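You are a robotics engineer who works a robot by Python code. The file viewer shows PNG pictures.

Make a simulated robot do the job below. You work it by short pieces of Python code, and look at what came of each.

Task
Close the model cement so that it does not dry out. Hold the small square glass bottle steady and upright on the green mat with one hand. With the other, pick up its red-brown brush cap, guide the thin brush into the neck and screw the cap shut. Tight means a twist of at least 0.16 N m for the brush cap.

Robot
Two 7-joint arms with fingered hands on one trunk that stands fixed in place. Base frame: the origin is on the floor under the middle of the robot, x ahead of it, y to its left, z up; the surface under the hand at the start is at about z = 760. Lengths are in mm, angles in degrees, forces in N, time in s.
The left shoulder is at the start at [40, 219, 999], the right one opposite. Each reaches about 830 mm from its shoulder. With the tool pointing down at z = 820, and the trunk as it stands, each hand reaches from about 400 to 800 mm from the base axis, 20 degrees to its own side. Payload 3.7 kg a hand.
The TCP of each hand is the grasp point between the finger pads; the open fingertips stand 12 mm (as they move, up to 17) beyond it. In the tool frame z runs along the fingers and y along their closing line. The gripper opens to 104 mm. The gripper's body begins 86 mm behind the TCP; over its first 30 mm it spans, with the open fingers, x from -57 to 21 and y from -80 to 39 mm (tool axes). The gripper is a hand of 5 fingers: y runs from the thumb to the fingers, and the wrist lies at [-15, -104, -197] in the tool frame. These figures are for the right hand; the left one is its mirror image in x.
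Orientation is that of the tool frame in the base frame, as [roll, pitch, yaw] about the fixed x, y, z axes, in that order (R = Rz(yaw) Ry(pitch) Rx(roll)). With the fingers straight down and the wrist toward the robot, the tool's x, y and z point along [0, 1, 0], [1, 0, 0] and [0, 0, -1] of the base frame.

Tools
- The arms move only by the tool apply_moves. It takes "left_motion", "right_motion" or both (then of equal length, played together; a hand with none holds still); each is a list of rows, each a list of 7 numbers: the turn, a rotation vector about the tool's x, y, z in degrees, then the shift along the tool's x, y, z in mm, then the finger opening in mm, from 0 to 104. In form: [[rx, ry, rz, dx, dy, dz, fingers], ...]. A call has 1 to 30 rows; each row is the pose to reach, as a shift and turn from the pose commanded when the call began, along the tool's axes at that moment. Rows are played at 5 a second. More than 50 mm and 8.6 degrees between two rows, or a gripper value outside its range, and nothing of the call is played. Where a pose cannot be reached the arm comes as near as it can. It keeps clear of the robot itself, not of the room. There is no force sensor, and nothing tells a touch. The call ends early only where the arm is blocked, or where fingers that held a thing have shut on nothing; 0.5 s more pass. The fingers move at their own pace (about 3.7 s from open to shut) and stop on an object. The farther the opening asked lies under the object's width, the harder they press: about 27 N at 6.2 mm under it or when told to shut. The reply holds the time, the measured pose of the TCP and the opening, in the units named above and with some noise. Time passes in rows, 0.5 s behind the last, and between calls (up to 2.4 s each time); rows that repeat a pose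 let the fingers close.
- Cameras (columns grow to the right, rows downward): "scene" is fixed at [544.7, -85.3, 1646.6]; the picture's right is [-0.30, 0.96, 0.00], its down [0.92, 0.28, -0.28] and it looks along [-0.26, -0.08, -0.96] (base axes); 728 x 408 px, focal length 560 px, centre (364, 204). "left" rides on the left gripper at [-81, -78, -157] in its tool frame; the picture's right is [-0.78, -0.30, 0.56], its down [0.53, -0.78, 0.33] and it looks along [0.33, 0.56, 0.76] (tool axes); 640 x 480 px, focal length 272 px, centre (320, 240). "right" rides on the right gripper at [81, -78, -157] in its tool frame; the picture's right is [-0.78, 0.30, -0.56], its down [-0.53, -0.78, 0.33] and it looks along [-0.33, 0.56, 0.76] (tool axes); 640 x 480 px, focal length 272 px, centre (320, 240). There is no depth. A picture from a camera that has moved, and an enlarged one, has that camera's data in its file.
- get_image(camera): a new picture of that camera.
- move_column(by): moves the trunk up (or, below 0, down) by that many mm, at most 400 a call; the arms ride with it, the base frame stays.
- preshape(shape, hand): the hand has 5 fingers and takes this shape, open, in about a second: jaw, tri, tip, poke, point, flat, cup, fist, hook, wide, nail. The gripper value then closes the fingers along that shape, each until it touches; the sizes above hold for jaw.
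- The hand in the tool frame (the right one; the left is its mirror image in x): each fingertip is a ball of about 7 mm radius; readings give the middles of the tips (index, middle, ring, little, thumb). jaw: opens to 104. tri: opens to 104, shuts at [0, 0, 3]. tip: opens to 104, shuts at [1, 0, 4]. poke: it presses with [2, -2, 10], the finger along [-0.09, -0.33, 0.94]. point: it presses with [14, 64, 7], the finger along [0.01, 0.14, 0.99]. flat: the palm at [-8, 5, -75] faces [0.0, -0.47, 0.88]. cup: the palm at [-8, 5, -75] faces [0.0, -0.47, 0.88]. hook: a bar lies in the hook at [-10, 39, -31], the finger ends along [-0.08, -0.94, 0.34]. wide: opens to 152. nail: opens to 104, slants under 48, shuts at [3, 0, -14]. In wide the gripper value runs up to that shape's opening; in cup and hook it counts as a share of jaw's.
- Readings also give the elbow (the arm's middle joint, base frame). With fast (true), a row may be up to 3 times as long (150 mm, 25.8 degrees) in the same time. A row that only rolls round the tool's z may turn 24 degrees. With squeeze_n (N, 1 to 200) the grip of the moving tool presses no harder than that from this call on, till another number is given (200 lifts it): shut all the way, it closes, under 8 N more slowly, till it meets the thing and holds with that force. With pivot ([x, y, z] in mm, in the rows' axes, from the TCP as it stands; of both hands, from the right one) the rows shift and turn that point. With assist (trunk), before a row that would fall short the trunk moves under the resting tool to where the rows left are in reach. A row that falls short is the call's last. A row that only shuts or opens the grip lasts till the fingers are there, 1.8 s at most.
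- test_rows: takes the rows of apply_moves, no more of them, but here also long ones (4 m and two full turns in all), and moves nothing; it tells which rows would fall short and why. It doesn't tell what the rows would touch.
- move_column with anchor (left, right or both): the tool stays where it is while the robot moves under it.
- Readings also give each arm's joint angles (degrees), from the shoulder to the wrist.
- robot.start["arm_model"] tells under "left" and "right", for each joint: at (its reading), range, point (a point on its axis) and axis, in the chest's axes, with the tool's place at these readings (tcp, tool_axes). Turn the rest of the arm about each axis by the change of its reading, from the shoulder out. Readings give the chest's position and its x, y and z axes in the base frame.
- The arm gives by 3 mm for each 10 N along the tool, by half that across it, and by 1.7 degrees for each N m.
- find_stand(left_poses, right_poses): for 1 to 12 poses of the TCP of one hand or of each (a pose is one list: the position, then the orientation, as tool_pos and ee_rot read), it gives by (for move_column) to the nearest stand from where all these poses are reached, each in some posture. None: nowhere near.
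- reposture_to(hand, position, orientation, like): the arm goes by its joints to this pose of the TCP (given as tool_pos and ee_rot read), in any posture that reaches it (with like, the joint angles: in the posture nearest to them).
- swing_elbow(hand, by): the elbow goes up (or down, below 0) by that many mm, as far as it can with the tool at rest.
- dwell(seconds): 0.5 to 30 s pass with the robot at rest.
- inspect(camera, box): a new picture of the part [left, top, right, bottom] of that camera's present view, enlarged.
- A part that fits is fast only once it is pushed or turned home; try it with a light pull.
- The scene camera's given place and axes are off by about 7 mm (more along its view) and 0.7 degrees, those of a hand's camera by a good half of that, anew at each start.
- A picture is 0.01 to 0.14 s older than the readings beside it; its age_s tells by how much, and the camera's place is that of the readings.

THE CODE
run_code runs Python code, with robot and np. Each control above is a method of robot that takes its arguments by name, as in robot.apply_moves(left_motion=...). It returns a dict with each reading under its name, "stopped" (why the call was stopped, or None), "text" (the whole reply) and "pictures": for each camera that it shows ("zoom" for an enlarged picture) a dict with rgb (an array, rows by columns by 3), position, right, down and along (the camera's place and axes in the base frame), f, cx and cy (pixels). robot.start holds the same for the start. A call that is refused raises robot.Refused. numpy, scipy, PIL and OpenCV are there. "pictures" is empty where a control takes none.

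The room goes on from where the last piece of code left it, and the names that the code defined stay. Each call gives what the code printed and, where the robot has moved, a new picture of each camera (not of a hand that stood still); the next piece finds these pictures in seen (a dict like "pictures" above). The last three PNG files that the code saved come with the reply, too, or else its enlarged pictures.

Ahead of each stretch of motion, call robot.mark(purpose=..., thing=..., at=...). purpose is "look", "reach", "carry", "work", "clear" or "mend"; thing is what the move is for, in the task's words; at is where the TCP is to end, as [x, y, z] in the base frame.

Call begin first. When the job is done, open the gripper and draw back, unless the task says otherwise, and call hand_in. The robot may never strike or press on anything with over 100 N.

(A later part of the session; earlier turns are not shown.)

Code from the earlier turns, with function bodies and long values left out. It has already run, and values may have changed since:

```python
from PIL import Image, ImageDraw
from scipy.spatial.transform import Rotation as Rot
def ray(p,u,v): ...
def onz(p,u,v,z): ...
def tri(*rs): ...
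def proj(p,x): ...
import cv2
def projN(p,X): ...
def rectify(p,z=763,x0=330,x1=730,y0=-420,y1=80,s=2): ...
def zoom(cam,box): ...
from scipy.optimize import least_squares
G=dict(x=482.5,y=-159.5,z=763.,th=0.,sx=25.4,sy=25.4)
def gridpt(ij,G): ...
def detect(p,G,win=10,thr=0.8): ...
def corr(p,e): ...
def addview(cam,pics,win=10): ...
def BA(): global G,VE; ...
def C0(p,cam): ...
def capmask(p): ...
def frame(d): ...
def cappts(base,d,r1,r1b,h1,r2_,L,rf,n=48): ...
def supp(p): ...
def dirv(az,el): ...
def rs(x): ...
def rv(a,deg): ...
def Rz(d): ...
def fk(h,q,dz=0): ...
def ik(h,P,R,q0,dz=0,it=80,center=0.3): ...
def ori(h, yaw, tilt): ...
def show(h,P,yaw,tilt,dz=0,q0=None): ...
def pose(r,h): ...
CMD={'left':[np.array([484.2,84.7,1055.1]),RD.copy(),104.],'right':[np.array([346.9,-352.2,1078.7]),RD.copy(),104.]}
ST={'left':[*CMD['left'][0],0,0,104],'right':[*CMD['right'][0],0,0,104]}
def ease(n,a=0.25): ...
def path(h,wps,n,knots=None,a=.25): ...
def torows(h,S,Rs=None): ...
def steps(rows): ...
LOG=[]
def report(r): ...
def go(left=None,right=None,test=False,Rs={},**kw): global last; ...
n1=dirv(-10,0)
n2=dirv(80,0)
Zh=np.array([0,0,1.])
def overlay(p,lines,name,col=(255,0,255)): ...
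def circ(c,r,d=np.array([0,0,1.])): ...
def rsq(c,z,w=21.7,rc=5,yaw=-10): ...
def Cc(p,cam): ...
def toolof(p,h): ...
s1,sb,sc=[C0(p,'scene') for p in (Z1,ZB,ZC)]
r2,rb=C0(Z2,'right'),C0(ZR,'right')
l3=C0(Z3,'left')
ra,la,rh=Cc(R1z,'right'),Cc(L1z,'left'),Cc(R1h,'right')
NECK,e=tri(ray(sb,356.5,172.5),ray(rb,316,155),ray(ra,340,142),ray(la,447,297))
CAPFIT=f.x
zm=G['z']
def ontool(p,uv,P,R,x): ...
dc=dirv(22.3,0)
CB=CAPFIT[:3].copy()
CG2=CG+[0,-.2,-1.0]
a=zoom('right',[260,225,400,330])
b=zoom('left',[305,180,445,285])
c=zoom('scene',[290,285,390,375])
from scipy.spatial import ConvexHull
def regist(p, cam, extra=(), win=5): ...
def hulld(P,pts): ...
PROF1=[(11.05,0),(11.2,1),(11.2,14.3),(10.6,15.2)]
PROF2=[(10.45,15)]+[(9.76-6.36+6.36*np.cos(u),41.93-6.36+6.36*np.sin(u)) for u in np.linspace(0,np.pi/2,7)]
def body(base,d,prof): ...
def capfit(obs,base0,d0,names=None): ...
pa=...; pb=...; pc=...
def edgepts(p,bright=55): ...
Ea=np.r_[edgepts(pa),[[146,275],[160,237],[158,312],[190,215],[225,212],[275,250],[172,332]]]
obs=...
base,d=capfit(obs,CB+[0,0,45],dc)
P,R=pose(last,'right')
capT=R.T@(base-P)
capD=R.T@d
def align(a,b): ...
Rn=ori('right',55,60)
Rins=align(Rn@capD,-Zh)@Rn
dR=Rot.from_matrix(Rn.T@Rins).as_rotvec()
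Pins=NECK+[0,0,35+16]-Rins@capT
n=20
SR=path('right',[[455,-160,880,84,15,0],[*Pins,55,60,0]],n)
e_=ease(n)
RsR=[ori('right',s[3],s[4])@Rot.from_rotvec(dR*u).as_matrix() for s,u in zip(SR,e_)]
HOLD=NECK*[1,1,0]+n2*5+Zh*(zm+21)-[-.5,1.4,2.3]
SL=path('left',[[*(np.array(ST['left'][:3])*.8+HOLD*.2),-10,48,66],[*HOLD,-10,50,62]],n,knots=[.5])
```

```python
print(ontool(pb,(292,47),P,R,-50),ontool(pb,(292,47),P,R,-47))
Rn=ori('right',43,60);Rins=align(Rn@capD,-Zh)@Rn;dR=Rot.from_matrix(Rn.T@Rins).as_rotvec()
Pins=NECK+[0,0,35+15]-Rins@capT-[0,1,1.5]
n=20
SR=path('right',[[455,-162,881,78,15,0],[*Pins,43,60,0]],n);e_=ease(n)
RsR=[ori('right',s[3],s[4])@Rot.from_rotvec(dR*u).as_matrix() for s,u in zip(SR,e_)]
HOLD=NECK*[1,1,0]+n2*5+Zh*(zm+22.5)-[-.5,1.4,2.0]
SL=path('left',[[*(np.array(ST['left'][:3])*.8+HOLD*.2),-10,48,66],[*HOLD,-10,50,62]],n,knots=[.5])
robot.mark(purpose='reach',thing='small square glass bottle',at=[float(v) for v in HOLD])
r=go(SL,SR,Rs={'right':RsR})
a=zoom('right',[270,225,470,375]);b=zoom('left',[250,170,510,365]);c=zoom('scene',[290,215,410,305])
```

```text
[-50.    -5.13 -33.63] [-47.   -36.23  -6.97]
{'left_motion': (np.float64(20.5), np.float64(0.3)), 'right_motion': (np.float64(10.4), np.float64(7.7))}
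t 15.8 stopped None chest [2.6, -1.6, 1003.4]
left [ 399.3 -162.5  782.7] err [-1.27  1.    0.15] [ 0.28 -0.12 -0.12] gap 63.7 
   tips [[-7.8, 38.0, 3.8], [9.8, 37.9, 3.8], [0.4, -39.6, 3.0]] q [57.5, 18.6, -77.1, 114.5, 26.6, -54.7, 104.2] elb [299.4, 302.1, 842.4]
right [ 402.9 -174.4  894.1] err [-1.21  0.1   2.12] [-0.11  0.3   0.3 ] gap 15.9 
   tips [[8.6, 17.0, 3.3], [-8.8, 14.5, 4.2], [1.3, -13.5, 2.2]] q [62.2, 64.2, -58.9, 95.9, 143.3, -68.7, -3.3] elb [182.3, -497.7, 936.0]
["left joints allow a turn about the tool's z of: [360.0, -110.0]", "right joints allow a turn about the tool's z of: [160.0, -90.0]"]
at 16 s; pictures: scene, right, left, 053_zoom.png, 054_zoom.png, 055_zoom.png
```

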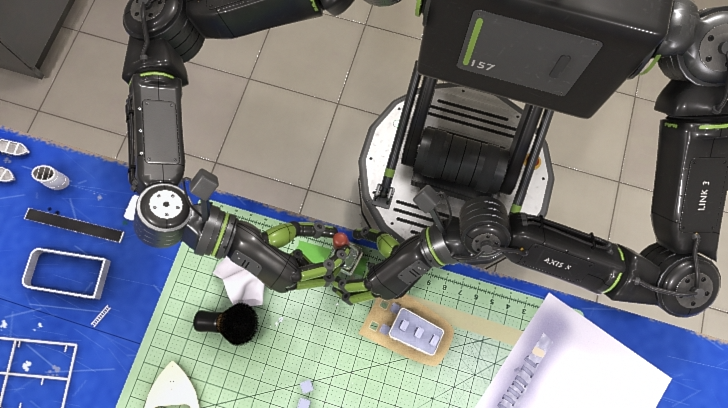

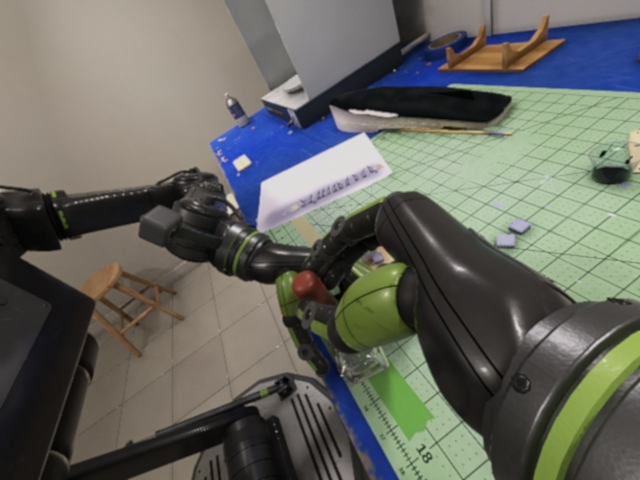

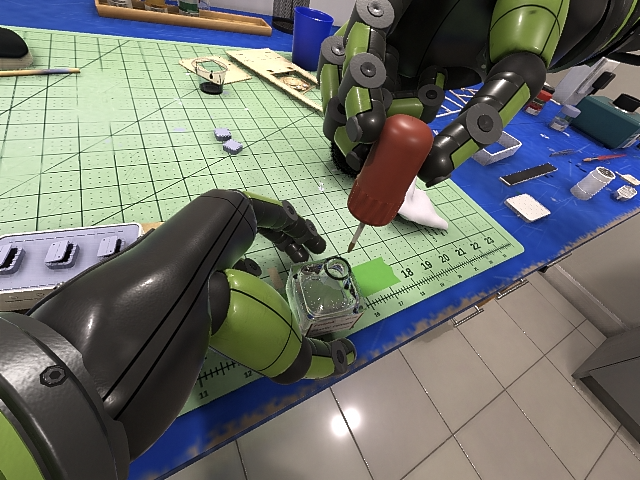

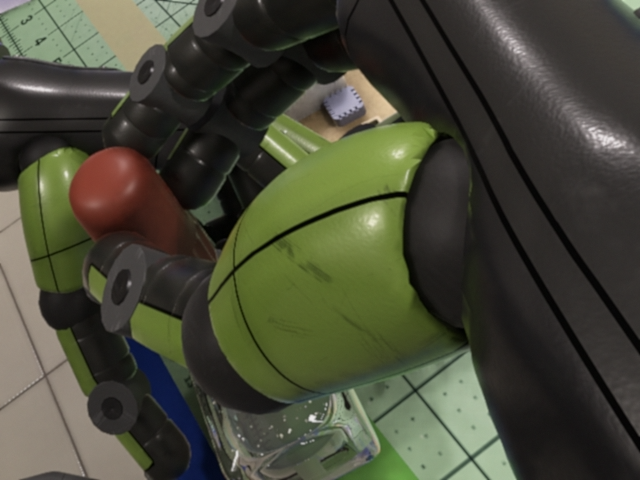

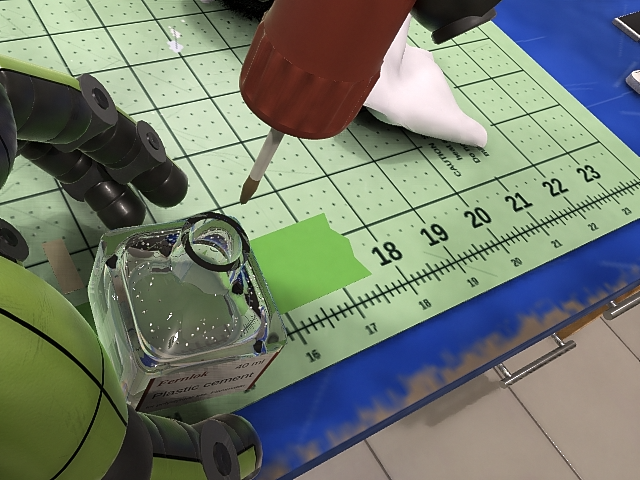

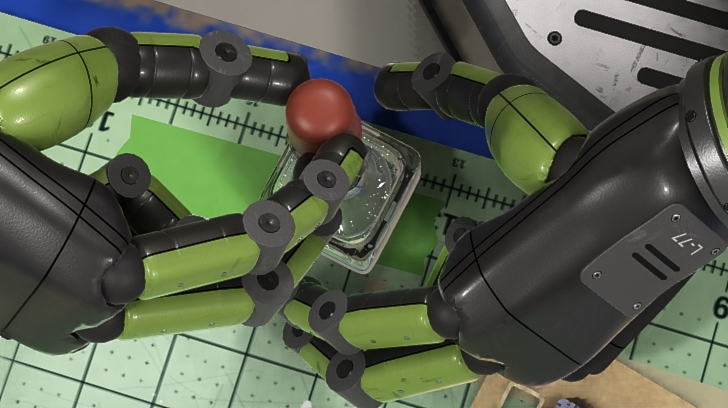

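```python
robot.mark(purpose='reach',thing='small square glass bottle',at=[float(v) for v in HOLD])
HOLD=HOLD+n1*0.7
r=go(left=[[*HOLD,-10,50,54],[*HOLD,-10,50,30],[*HOLD,-10,50,30]],squeeze_n=22)
a=zoom('right',[260,225,400,330]);b=zoom('left',[250,100,510,295]);c=zoom('scene',[305,222,385,282]);b2=zoom('left',[255,235,415,355])
```

```text
{'left_motion': (np.float64(0.7), np.float64(0.0))}
t 17.7 stopped None chest [2.7, -1.5, 1003.4]
left [ 400.7 -162.3  783.1] err [-0.56  1.32  0.55] [ 0.28 -0.12 -0.12] gap 33.9 
   tips [[-8.8, 23.9, 3.5], [8.1, 25.5, 3.4], [-1.1, -25.1, 3.1]] q [57.5, 18.7, -77.1, 114.4, 26.6, -54.5, 104.1] elb [299.4, 302.1, 842.4]
right [ 403.1 -174.4  894.1] err [-1.01  0.1   2.12] [-0.18  0.23  0.3 ] gap 16.8 
   tips [[7.8, 17.3, 3.8], [-8.7, 14.2, 3.3], [1.8, -13.5, 2.3]] q [62.2, 64.1, -58.9, 95.8, 143.3, -68.8, -3.3] elb [182.3, -497.7, 936.0]
["left joints allow a turn about the tool's z of: [360.0, -110.0]"]
at 18 s; pictures: scene, left, 059_zoom.png, 060_zoom.png, 061_zoom.png
```

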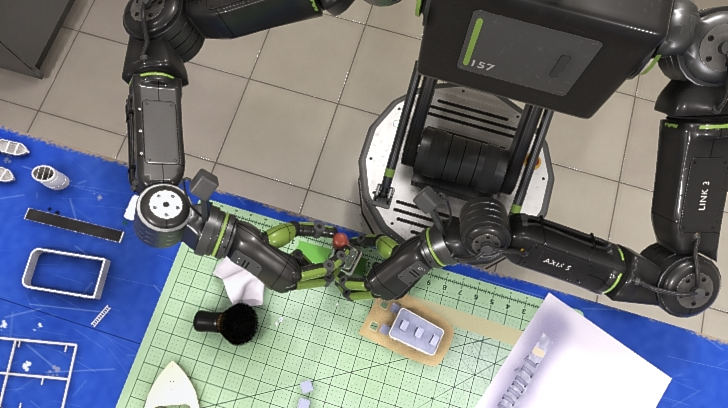

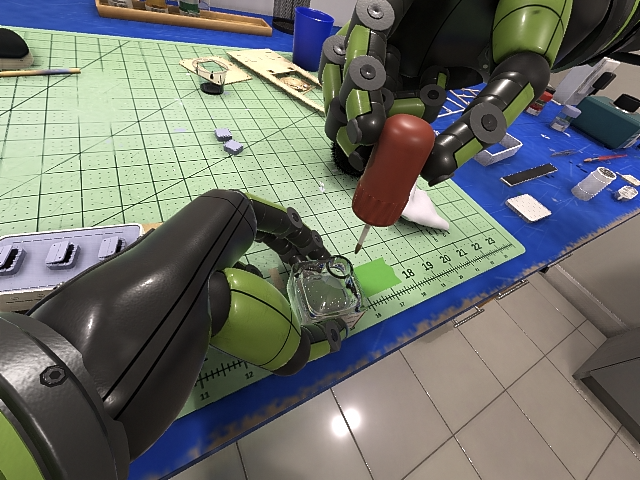

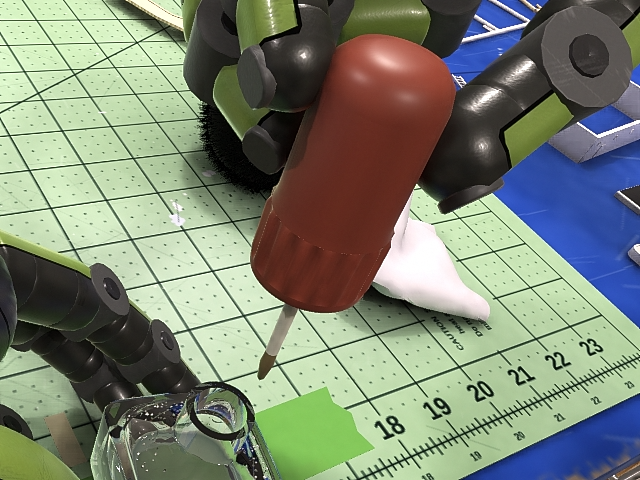

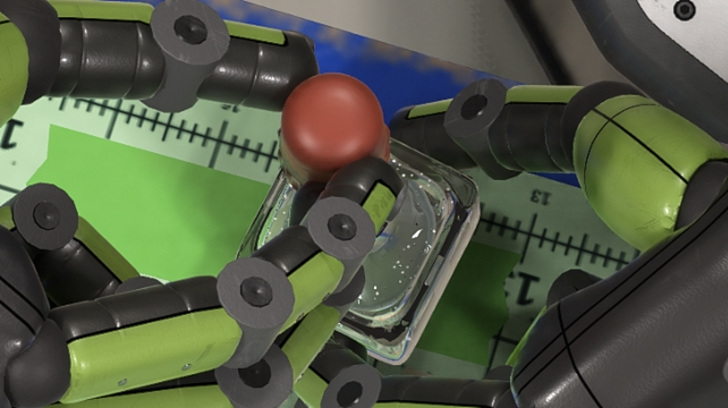

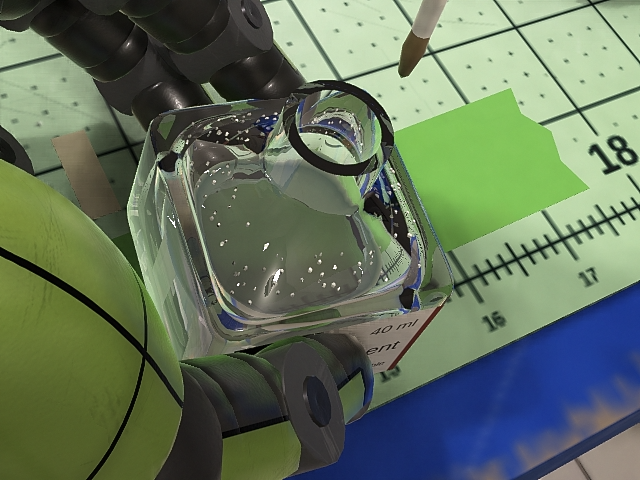

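```python
gl=zoom('left',[0,40,280,250]);gl2=zoom('left',[350,190,530,325])
pb=regist(b,'left',[gl,gl2]);pb2=regist(b2,'left',[gl,gl2]);pc=Cc(c,'scene');pa=regist(a,'right',[zoom('right',[400,120,640,300]),zoom('right',[340,320,520,480])])
def ringfit(p,c0,r0=7.7,name=None):
    gray=cv2.GaussianBlur(cv2.cvtColor(p['rgb'],cv2.COLOR_RGB2GRAY).astype('f4'),(0,0),1.)
    from scipy.ndimage import map_coordinates
    from scipy.optimize import minimize
    def val(c,r): U=projN(p,circ(c,r))[0];return np.minimum(map_coordinates(gray,[U[:,1]-.5,U[:,0]-.5],order=1),100).mean()
    def cost(c): return (val(c,7.1)+val(c,7.7)+val(c,8.3))/3-.5*(val(c,6.3)+val(c,9.1))
    best=min(([c0[0]+i,c0[1]+j,c0[2]] for i in np.arange(-4,4.1,.5) for j in np.arange(-4,4.1,.5)),key=cost)
    f=minimize(lambda x:cost([x[0],x[1],c0[2]]),best[:2],method='Nelder-Mead',options=dict(initial_simplex=np.array(best[:2])+[[0,0],[.3,0],[0,.3]]))
    return np.array([*f.x,c0[2]])
N2=ringfit(pb2,NECK);print('neck',N2,NECK)
overlay(pb2,[rsq(N2,zm,21.4),rsq(N2,zm+31,21.4),circ(N2,8.6),circ(N2,6.8)],'a.png')
Ec=np.array([[330,72],[281,122],[296,86],[366,86],[383,120],[280,150],[390,140],[288,176]])
Eb=np.r_[edgepts(pb),[[385,34],[454,92],[430,163],[305,112],[335,52],[398,225],[378,272],[440,55]]]
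obs=[(pb,Eb,[(34.94,(260.5,379)),(24.7,(270,355))]),(pc,Ec,[])]
base,d=capfit(obs,NECK+[0,0,50],-Zh,['b.png','c.png'])
P,R=pose(last,'right');print(R.T@(base-P),(R.T@d).round(3).tolist(),capT,capD.round(3).tolist())
im=Image.open('c.png');dr=ImageDraw.Draw(im)
for L in [rsq(N2,zm,21.4),rsq(N2,zm+31,21.4)]: dr.line([tuple(u-.5) for u in projN(pc,np.array(L))[0]],fill=(255,0,255))
im.save('c.png')
```

```text
reg left 108 [-0.26  1.24  0.14  0.08  0.08  0.1 ]
reg left 75 [-0.27  1.24  0.14  0.08  0.08  0.1 ]
reg right 55 [ 1.06 -1.01 -0.22 -0.04 -0.18 -0.08]
neck [ 400.58 -168.48  813.9 ] [ 399.2  -167.02  813.9 ]
cap base [ 398.41 -170.01  864.64] d [-0.042, -0.0143, -0.999] cost 32.9
[-22.9   -1.55  19.56] [-0.87, -0.079, 0.487] [-22.24  -0.47  21.12] [-0.88, -0.044, 0.473]
at 18 s; pictures: a.png, b.png, c.png
```

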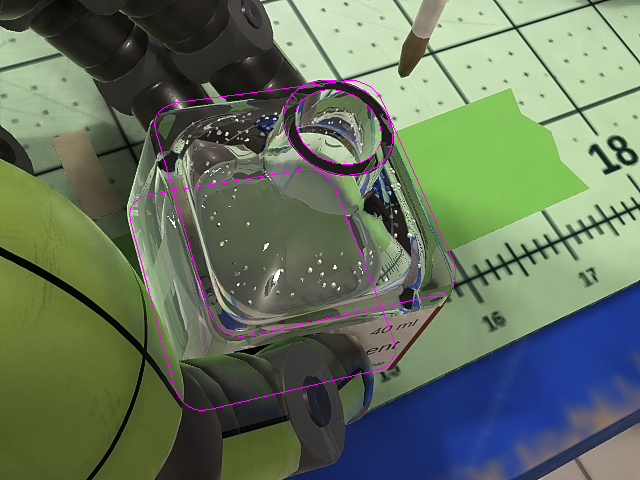

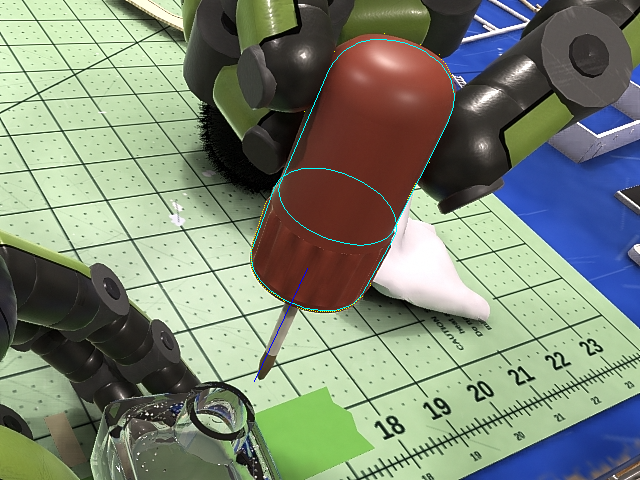

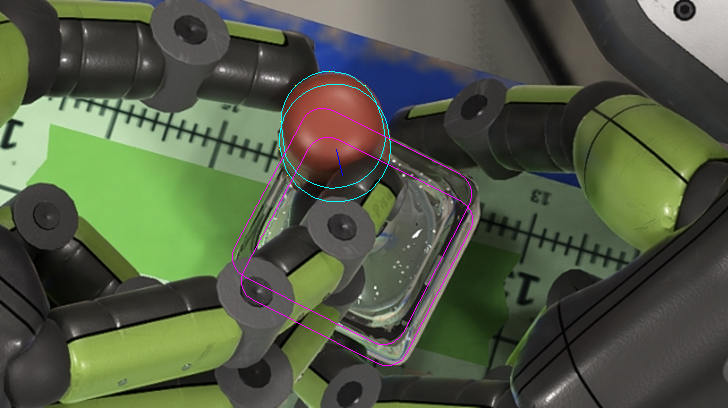

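```python
s_b=zoom('scene',[315,232,375,284]);r_b=zoom('right',[310,330,416,410]);l_b=zoom('left',[270,248,390,338])
```

```text
at 18 s; pictures: 067_zoom.png, 068_zoom.png, 069_zoom.png
```

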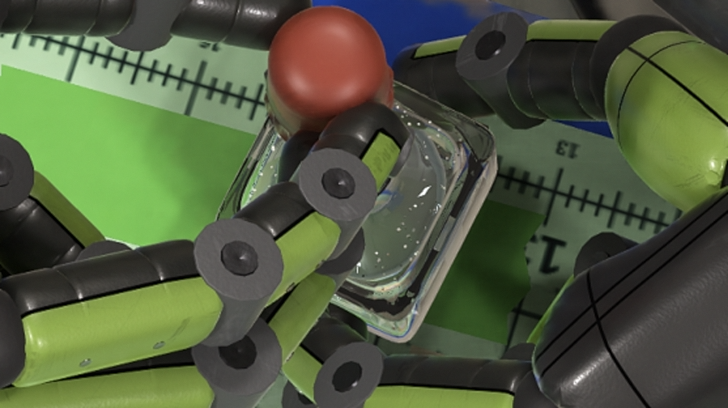

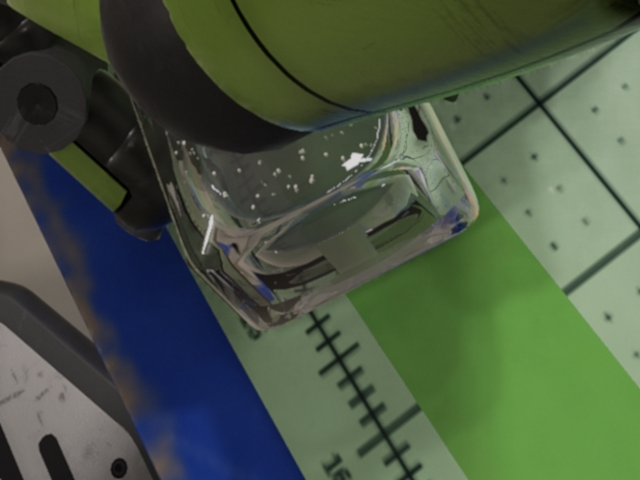

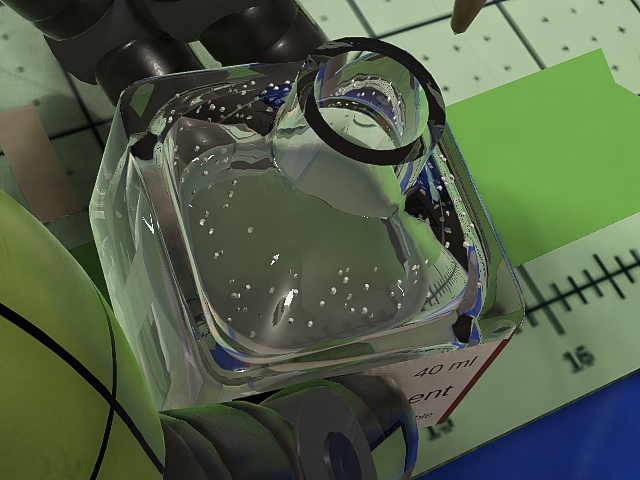

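```python
pre_obs=[(sb,[(322,57),(345,65),(420,102),(492,141),(500,160),(500,190),(460,268),(421,343),(405,357),(385,350),(310,313),(236,273),(221,245),(226,218),(265,143),(305,68)]),
(rb,[(325,45),(300,51),(200,116),(100,186),(87,207),(108,280),(200,352),(303,423),(325,426),(430,346),(528,270),(535,212),(528,193),(440,122),(350,55)]),
(ra,[(84,98),(90,86),(200,66),(290,48),(312,62),(108,180),(132,255),(142,263),(225,263),(335,212)]),
(la,[(291,325),(300,305),(350,272),(430,259),(499,372),(496,388),(360,443),(345,440),(318,385)])]
def botpts(sh):
    w,rc,h1,h2,ins=sh
    return np.concatenate([rsq([0,0],0,w-1,rc),rsq([0,0],1.5,w,rc),rsq([0,0],h1,w,rc),rsq([0,0],h2,w-ins,rc)])
HB=NECK[2]-zm
def res0(x):
    B=botpts(x[:5])@Rz(x[5]).T+[NECK[0],NECK[1],zm]
    return np.concatenate([hulld(projN(p,B)[0],np.array(E,float))*np.linalg.norm(NECK-p['position'])/p['f']/.2 for p,E in pre_obs]+[[(x[4]-2)/.5,(x[3]-x[2]-3)/1]])
f=least_squares(res0,[21.4,5,30,33,2,0],loss='soft_l1');print(f.x,f.cost);SH=f.x[:5];yaw0=f.x[5]
psb=Cc(s_b,'scene');plb=regist(l_b,'left',[gl,gl2]);prb=regist(r_b,'right',[zoom('right',[400,120,640,300]),zoom('right',[340,320,520,480])])
post=[(psb,[(495,140),(497,175),(455,258),(412,338),(400,343),(370,330),(440,102),(485,126),(395,80),(265,122),(222,205)]),
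(prb,[(265,331),(350,292),(465,232),(478,212),(470,185),(430,105),(215,292),(172,232),(135,110)]),
(plb,[(120,97),(135,80),(200,70),(280,62),(90,205),(105,150),(100,265),(525,305),(520,328),(480,200),(450,130)])]
uvn=proj(plb,ringfit(plb,N2))
def unb(x): return np.array([NECK[0],NECK[1],zm])+x[:3],Rot.from_rotvec(np.radians(x[3:])).as_matrix()
def res1(x):
    t,Rb=unb(x);B=botpts(SH)@(Rb@Rz(yaw0)).T+t
    return np.concatenate([hulld(projN(p,B)[0],np.array(E,float))*np.linalg.norm(NECK-p['position'])/p['f']/.2 for p,E in post]+[(proj(plb,t+Rb[:,2]*HB)-uvn)/1.])
f=least_squares(res1,np.zeros(6),loss='soft_l1');print('bottle move',f.x,f.cost);tb,Rb=unb(f.x);N3=tb+Rb[:,2]*HB;print('neck',N3,'axis',Rb[:,2].round(4).tolist(),'lowest',(botpts(SH)@Rb.T+tb)[:,2].min())
# cap profile from the start pictures
cb,cd=CAPFIT[:3],dirv(CAPFIT[3],CAPFIT[4])
import matplotlib;matplotlib.use('Agg');import matplotlib.pyplot as plt
def profile(p,base,d,E):
    o=[]
    for u,v in E:
        c0,w=ray(p,u,v);n=np.cross(w,d);n/=np.linalg.norm(n)
        s=np.linalg.solve(np.stack([d,n,-w],1),c0-base);o.append([-s[0],s[1]])
    return np.array(o)
def allpts(p):
    cs,_=cv2.findContours(capmask(p),cv2.RETR_EXTERNAL,cv2.CHAIN_APPROX_NONE);return max(cs,key=len)[:,0]+.5
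plt.figure(figsize=(11,7))
for p,bb,dd,n in ((sc,cb,cd,'scene0'),(l3,cb,cd,'left0'),(pb,base,d,'leftnow')):
    o=profile(p,bb,dd,allpts(p));plt.plot(o[:,0],o[:,1],'.',ms=2,label=n)
plt.grid();plt.legend();plt.axis('equal');plt.savefig('a.png')
```

```text
[21.69  4.24 29.12 32.44  1.98 -0.62] 36.265139748878255
reg left 73 [-0.28  1.24  0.14  0.08  0.08  0.1 ]
reg right 52 [ 1.05 -1.01 -0.22 -0.04 -0.17 -0.08]
bottle move [ 0.52 -0.41  0.38  0.85  0.77  0.45] 7.879936437539877
neck [ 400.42 -168.2   814.27] axis [0.0135, -0.0148, 0.9998] lowest 761.8815541359166
Traceback (most recent call last):
  File "code21", line 26, in <module>
    import matplotlib;matplotlib.use('Agg');import matplotlib.pyplot as plt
    ^^^^^^^^^^^^^^^^^
ModuleNotFoundError: No module named 'matplotlib'
at 18 s; pictures: 070_zoom.png, 071_zoom.png
```

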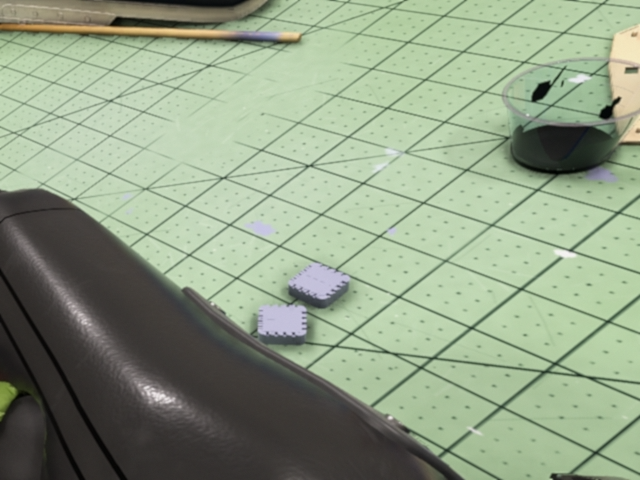

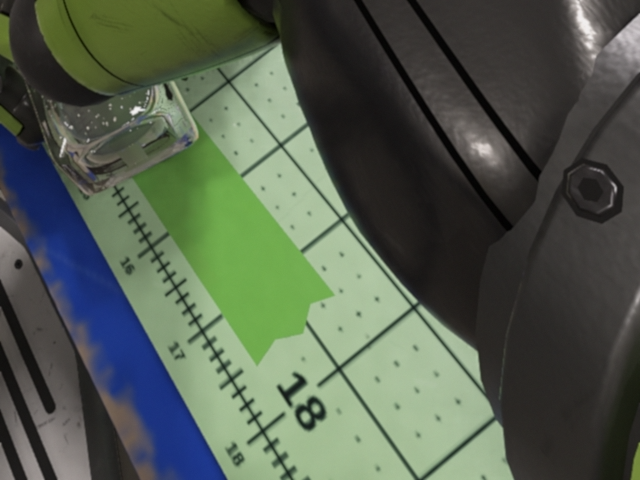

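```python
def profile(p,base,d,E):
    o=[]
    for u,v in E:
        c0,w=ray(p,u,v);n=np.cross(w,d);n/=np.linalg.norm(n)
        s=np.linalg.solve(np.stack([d,n,-w],1),c0-base);o.append([-s[0],s[1]])
    return np.array(o)
def allpts(p):
    cs,_=cv2.findContours(capmask(p),cv2.RETR_EXTERNAL,cv2.CHAIN_APPROX_NONE);return max(cs,key=len)[:,0]+.5
im=Image.new('RGB',(1000,600),'white');dr=ImageDraw.Draw(im)
for x in range(0,46,5): dr.line([(50+x*20,0),(50+x*20,600)],fill=(200,200,200))
for y in (-12,-11,-10,-9,0,9,10,11,12): dr.line([(0,300+y*20),(1000,300+y*20)],fill=(200,200,200))
for p,bb,dd,col in ((sc,cb,cd,'red'),(l3,cb,cd,'green'),(r2,cb,cd,'orange'),(pb,base,d,'blue')):
    for h,r_ in profile(p,bb,dd,allpts(p)): dr.ellipse([49+h*20,299+r_*20,51+h*20,301+r_*20],fill=col)
im.save('a.png')
Image.fromarray(pa['rgb']).save('b.png')
lt=zoom('left',[310,190,430,280]);Image.fromarray(lt['rgb']).save('c.png')
```

```text
at 18 s; pictures: a.png, b.png, c.png
```

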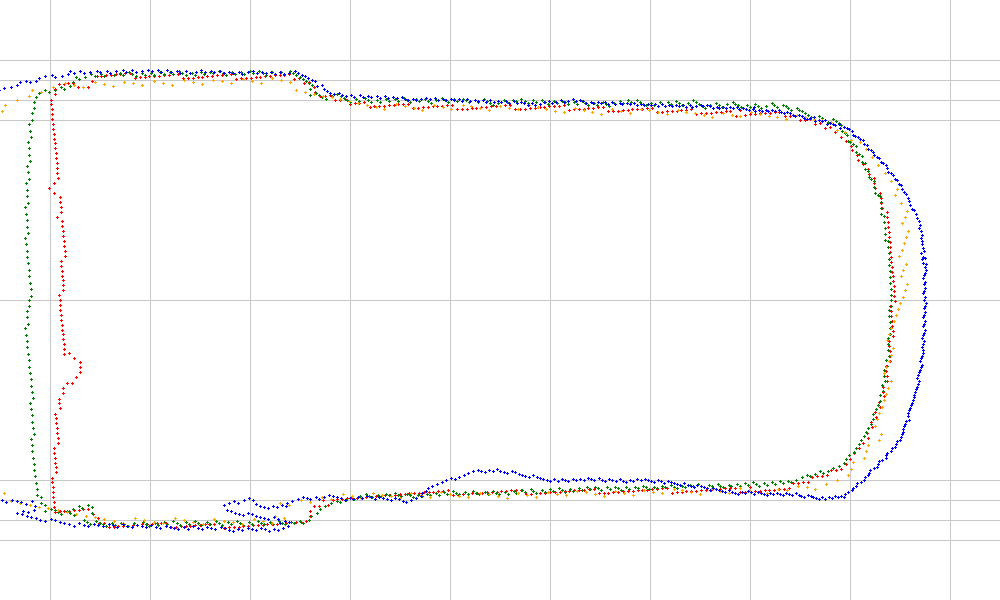

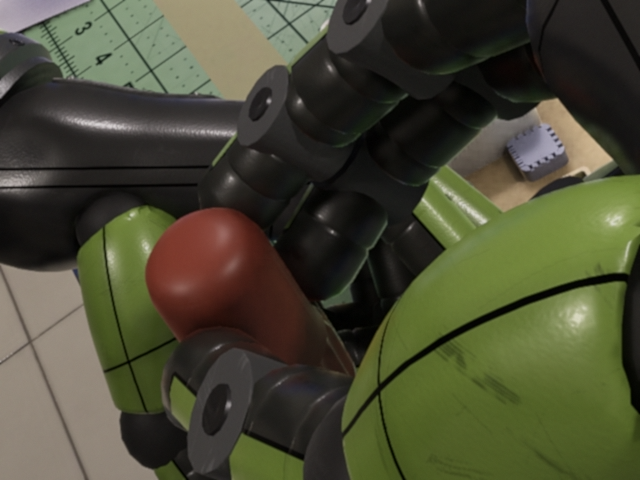

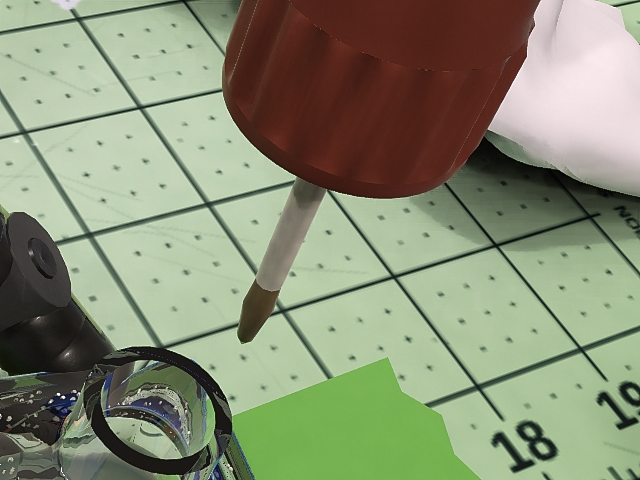

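```python
PROF1=[(10.7,0),(11.35,2.2),(11.35,12.5),(10.3,13.6)]
PROF2=[(10.0,14),(9.5,35),(9.25,37.5),(8.5,39.4),(6.9,40.8),(4,41.8),(.1,42.1)]
plt_=regist(lt,'left',[gl,gl2])
Ea=np.array([[146,272],[155,243],[185,214],[218,207],[250,219],[268,241],[155,305],[170,332]])
Et=np.array([[240,5],[228,50],[222,85],[235,125],[275,165],[330,190],[385,199],[440,186],[470,158],[500,105],[526,50]])
Eb=np.array([[385,34],[345,42],[425,48],[448,70],[454,92],[447,125],[430,163],[410,200],[278,182],[290,152]])
obs=[(pb,Eb,[]),(pc,Ec,[]),(pa,Ea,[]),(plt_,Et,[(34.94,(243,341)),(24.7,(268,284))])]
base,d=capfit(obs,NECK+[0,0,50],-Zh,['a.png','b.png','c.png','d.png'])
obs[3]=(plt_,Et,[]);capfit(obs,NECK+[0,0,50],-Zh)
print(R.T@(base-P),(R.T@d).round(3).tolist())
```

```text
reg left 79 [-0.27  1.24  0.14  0.08  0.08  0.1 ]
cap base [ 398.4  -170.05  865.41] d [-0.0438, -0.03, -0.9986] cost 84.9
cap base [ 398.56 -169.93  865.38] d [-0.0381, -0.0248, -0.999] cost 82.5
[-22.23  -1.56  19.18] [-0.874, -0.091, 0.478]
at 18 s; pictures: b.png, c.png, d.png
```

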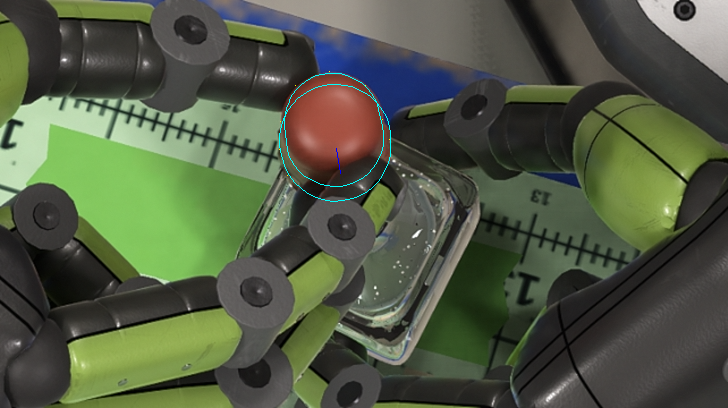

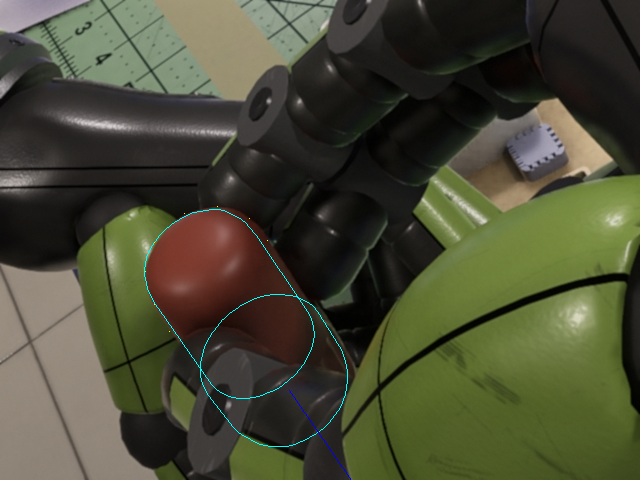

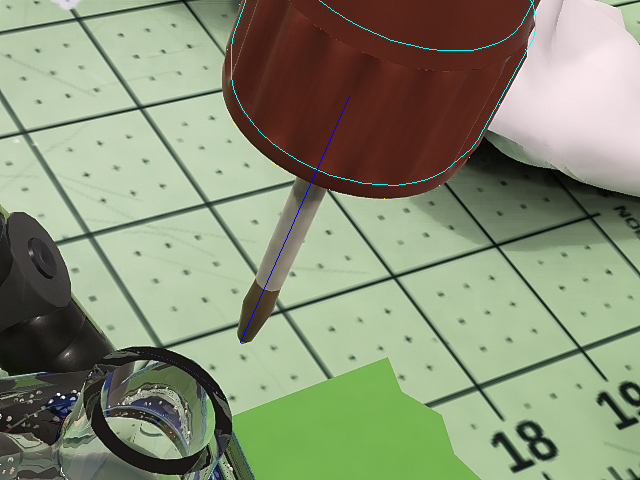

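```python
P1,P2=PROF1,PROF2
obs[3]=(plt_,Et,[(34.94,(243,341)),(24.7,(268,284))])
def infl(e,e0):
    global PROF1,PROF2
    PROF1=[(r_+e,h-(e0 if i==0 else 0)) for i,(r_,h) in enumerate(P1)];PROF2=[(r_+e*(1 if i<4 else .6),h+(0 if i<3 else e*.8)) for i,(r_,h) in enumerate(P2)]
for e in (0.1,0.2,0.3,0.4):
    for e0 in (.3,.8): infl(e,e0);print(e,e0,end=' ');capfit(obs,NECK+[0,0,50],-Zh)
infl(.25,.6);base,d=capfit(obs,NECK+[0,0,50],-Zh,['d.png','b.png','c.png','a.png'])
```

```text
0.1 0.3 cap base [ 398.44 -170.07  865.3 ] d [-0.0449, -0.0307, -0.9985] cost 66.7
0.1 0.8 cap base [ 398.46 -170.07  865.32] d [-0.0448, -0.0306, -0.9985] cost 57.2
0.2 0.3 cap base [ 398.44 -170.07  865.19] d [-0.0467, -0.0311, -0.9984] cost 55.6
0.2 0.8 cap base [ 398.46 -170.07  865.21] d [-0.0466, -0.031, -0.9984] cost 46.4
0.3 0.3 cap base [ 398.43 -170.07  865.08] d [-0.0488, -0.031, -0.9983] cost 46.5
0.3 0.8 cap base [ 398.45 -170.08  865.11] d [-0.0485, -0.0311, -0.9983] cost 37.9
0.4 0.3 cap base [ 398.43 -170.07  864.95] d [-0.0501, -0.031, -0.9983] cost 39.7
0.4 0.8 cap base [ 398.48 -170.12  864.99] d [-0.0493, -0.0312, -0.9983] cost 32.2
cap base [ 398.45 -170.07  865.15] d [-0.0477, -0.0311, -0.9984] cost 45.2
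at 18 s; pictures: b.png, c.png, a.png
```

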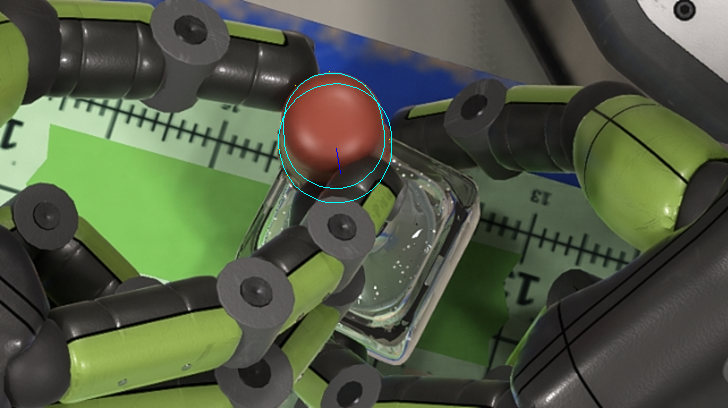

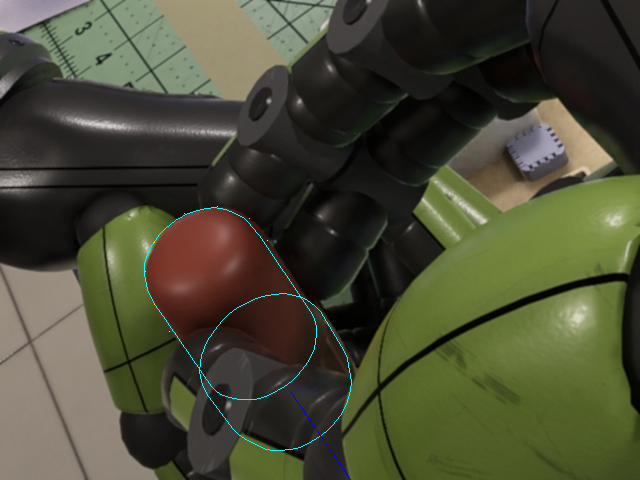

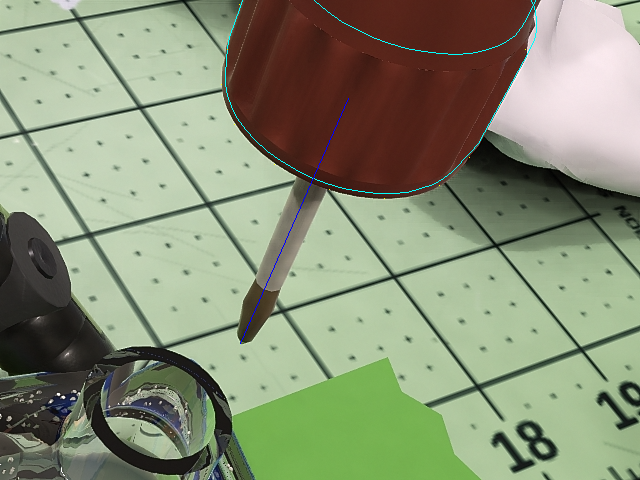

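```python
infl(.35,.8)
AX=Rb[:,2].copy()
def capmove(base,d,targets,gap=0,yaws=None,fr=None,axis=None):
    # rigidly move the commanded pose so the cap's base goes to each target with its axis on the bottle's
    P0,R0,_=CMD['right'];ax=AX if axis is None else axis
    w=Rot.from_matrix(align(d,-ax)).as_rotvec() if np.linalg.norm(d+ax)>1e-6 else np.zeros(3);S=[];Rs=[]
    for i,t in enumerate(targets):
        y=0 if yaws is None else yaws[i]
        D=rv(ax,y)@Rot.from_rotvec(w*(1 if fr is None else fr[i])).as_matrix()
        S.append([*(t+D@(P0-base)),ST['right'][3]+y,ST['right'][4],gap]);Rs.append(D@R0)
    return S,Rs
robot.mark(purpose='carry',thing='red-brown brush cap',at=[405,-173,845])
off=base-(N3+AX*((base-N3)@AX))
hs=[48,43,36,28,20,13,8,5];fr=[.5,1,1,1,1,1,1,1]
S,Rs=capmove(base,d,[N3+AX*h+off*(1-f_) for h,f_ in zip(hs,fr)],fr=fr)
r=go(right=S,Rs={'right':Rs})
a=zoom('right',[260,225,400,330]);b=zoom('left',[270,185,430,305]);c=zoom('scene',[305,222,385,282])
```

```text
{'right_motion': (np.float64(8.0), np.float64(1.6))}
t 19.8 stopped None chest [2.7, -1.5, 1003.3]
left [ 400.8 -162.3  783. ] err [-0.46  1.32  0.45] [ 0.1  -0.02 -0.2 ] gap 34.3 
   tips [[-7.4, 23.7, 4.3], [7.6, 26.4, 4.3], [0.0, -24.9, 2.8]] q [57.5, 18.7, -77.1, 114.4, 26.6, -54.5, 104.2] elb [299.9, 303.3, 840.4]
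right [ 404.8 -173.2  847.5] err [-0.42  0.74  1.46] [-0.14 -0.02 -0.17] gap 16.6 
   tips [[7.8, 17.3, 3.8], [-9.6, 13.4, 4.0], [1.1, -13.4, 1.1]] q [55.6, 63.7, -59.7, 94.5, 145.3, -65.2, -13.5] elb [175.3, -494.3, 921.2]
["right joints allow a turn about the tool's z of: [170.0, -80.0]"]
at 20 s; pictures: scene, right, 074_zoom.png, 075_zoom.png, 076_zoom.png
```

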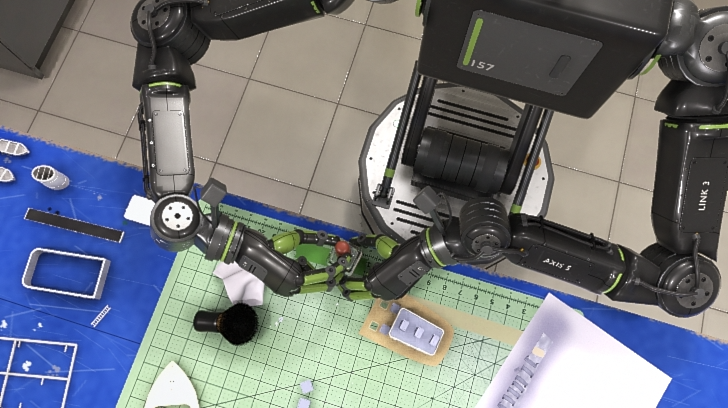

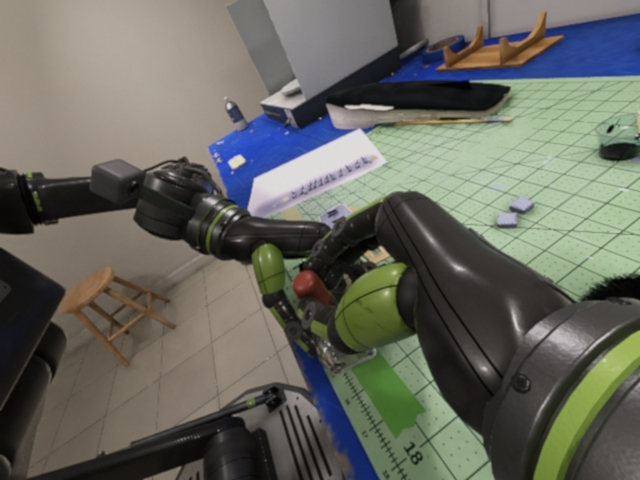

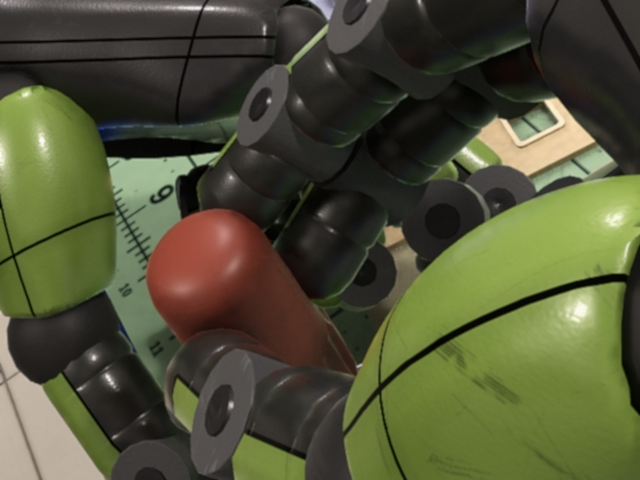

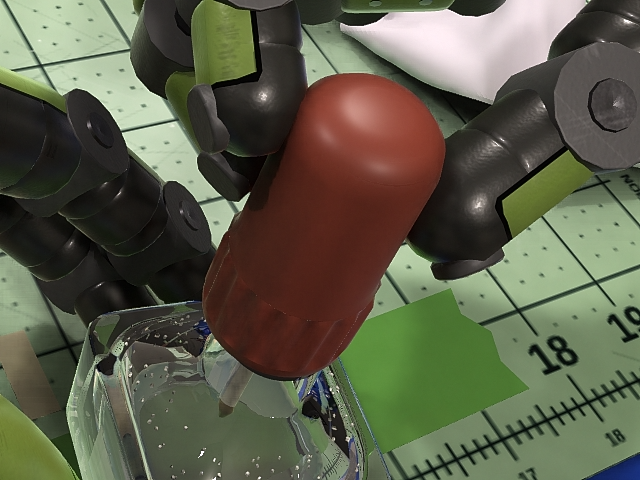

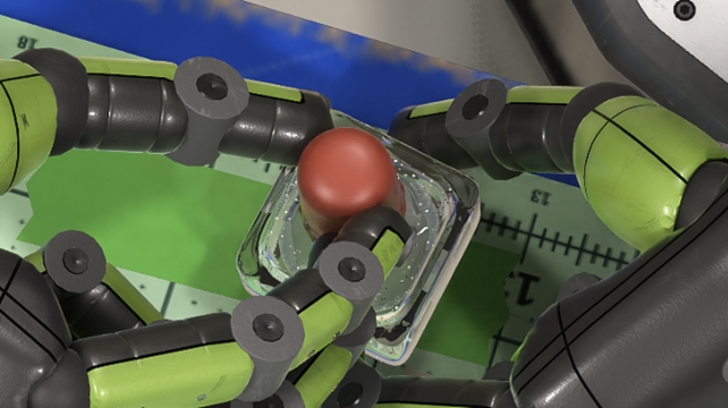

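```python
def leftgrid(): return [zoom('left',[0,40,280,250]),zoom('left',[350,190,530,325])]
def rightgrid(): return [zoom('right',[400,90,640,270]),zoom('right',[340,320,520,480])]
pb=regist(b,'left',leftgrid());pc=Cc(c,'scene');pa=regist(a,'right',rightgrid())
Eb=np.array([[355,72],[315,83],[400,85],[432,113],[445,150],[434,190],[400,245],[378,292],[360,330],[325,368],[285,378],[240,363],[212,333],[203,298],[215,258],[250,195]])
Ec=np.array([[345,127],[315,138],[298,172],[378,140],[393,170],[404,200],[301,208],[311,233]])
Ea=np.array([[147,273],[156,244],[186,215],[218,208],[250,220],[269,242],[156,305],[171,332],[298,283],[345,345]])
obs=[(pb,Eb,[]),(pc,Ec,[]),(pa,Ea,[])]
base,d=capfit(obs[:2],N3+AX*5,-AX)
base,d=capfit(obs,N3+AX*5,-AX,['a.png','b.png','c.png'])
print(base-N3,AX)
im=Image.open('a.png');dr=ImageDraw.Draw(im)
for L in [circ(N3,8.7,AX)]: dr.line([tuple(u-.5) for u in projN(pb,np.array(L))[0]],fill=(255,0,255))
im.save('a.png')
```

```text
reg left 70 [-0.3   1.28  0.17  0.08  0.08  0.1 ]
reg right 51 [-0.38 -1.15  0.81 -0.07  0.05 -0.03]
cap base [ 400.88 -166.55  818.81] d [0.0002, 0.0395, -0.9992] cost 16.6
cap base [ 400.94 -166.56  818.82] d [-0.0042, 0.0403, -0.9992] cost 25.9
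[0.53 1.64 4.55] [ 0.01 -0.01  1.  ]
at 20 s; pictures: b.png, c.png, a.png
```

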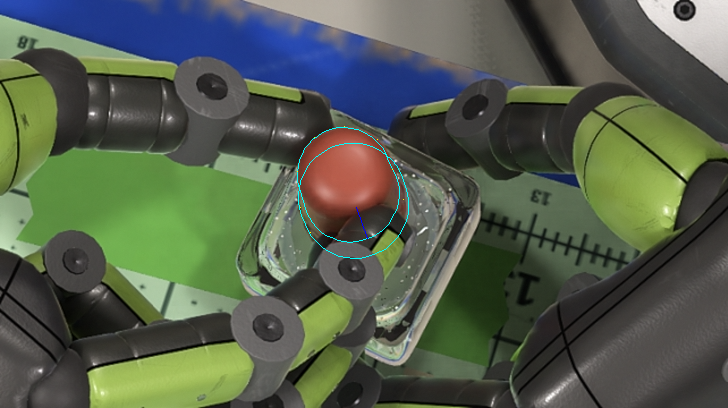

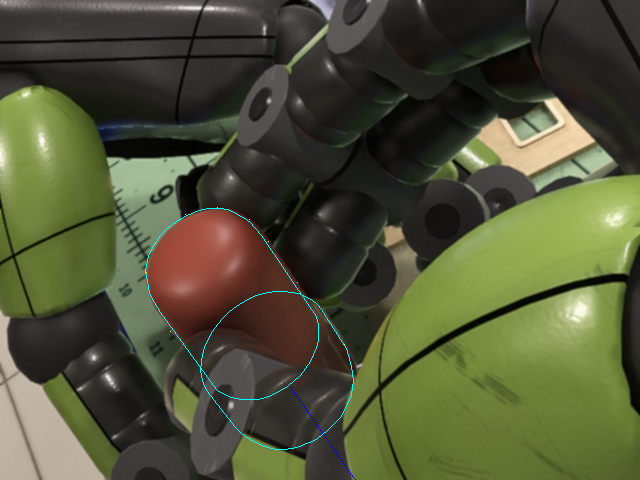

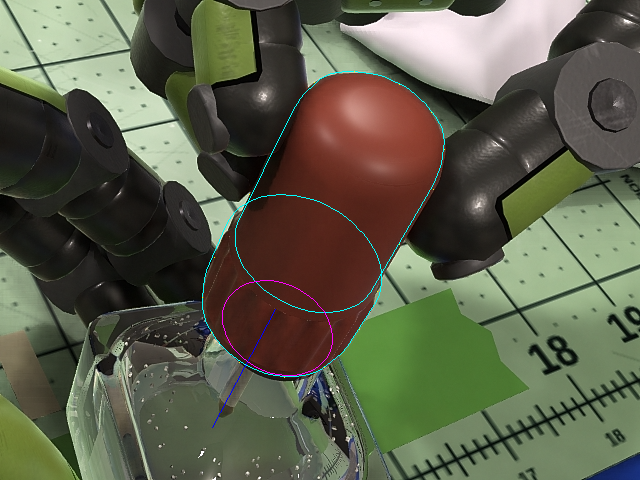

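```python
N3=N3+[-.15,.25,0]
off=base-(N3+AX*((base-N3)@AX))
hs=[3.5,2,0,-2,-4,-5.5];fr=[.7,1,1,1,1,1]
S,Rs=capmove(base,d,[N3+AX*h+off*(1-f_) for h,f_ in zip(hs,fr)],fr=[f_*.8 for f_ in fr])
robot.mark(purpose='carry',thing='red-brown brush cap',at=[float(v) for v in S[-1][:3]])
r=go(right=S,Rs={'right':Rs})
a=zoom('right',[260,225,400,330]);b=zoom('left',[270,195,430,315]);c=zoom('scene',[305,230,385,290])
print(toolof(a,'right')[0]-CMD['right'][0])
```

```text
{'right_motion': (np.float64(2.0), np.float64(0.9))}
t 21.9 stopped None chest [2.4, -1.5, 1003.3]
left [ 400.8 -162.2  783.1] err [-0.46  1.42  0.55] [ 0.22  0.09 -0.15] gap 33.4 
   tips [[-8.7, 23.6, 4.2], [8.5, 24.8, 4.0], [-0.2, -26.9, 3.5]] q [57.5, 18.7, -77.1, 114.3, 26.8, -54.5, 104.1] elb [300.4, 304.0, 840.0]
right [ 405.2 -174.3  840.3] err [0.52 0.39 4.2 ] [ 0.2  -0.2  -0.39] gap 15.5 
   tips [[10.2, 17.7, 5.0], [-7.8, 13.7, 3.7], [3.4, -11.5, 2.6]] q [55.4, 63.4, -60.0, 94.1, 144.4, -65.2, -13.3] elb [174.6, -496.3, 922.3]
["right joints allow a turn about the tool's z of: [170.0, -80.0]"]
[ 2.05 -1.26  4.88]
at 22 s; pictures: scene, right, 083_zoom.png, 084_zoom.png, 085_zoom.png
```

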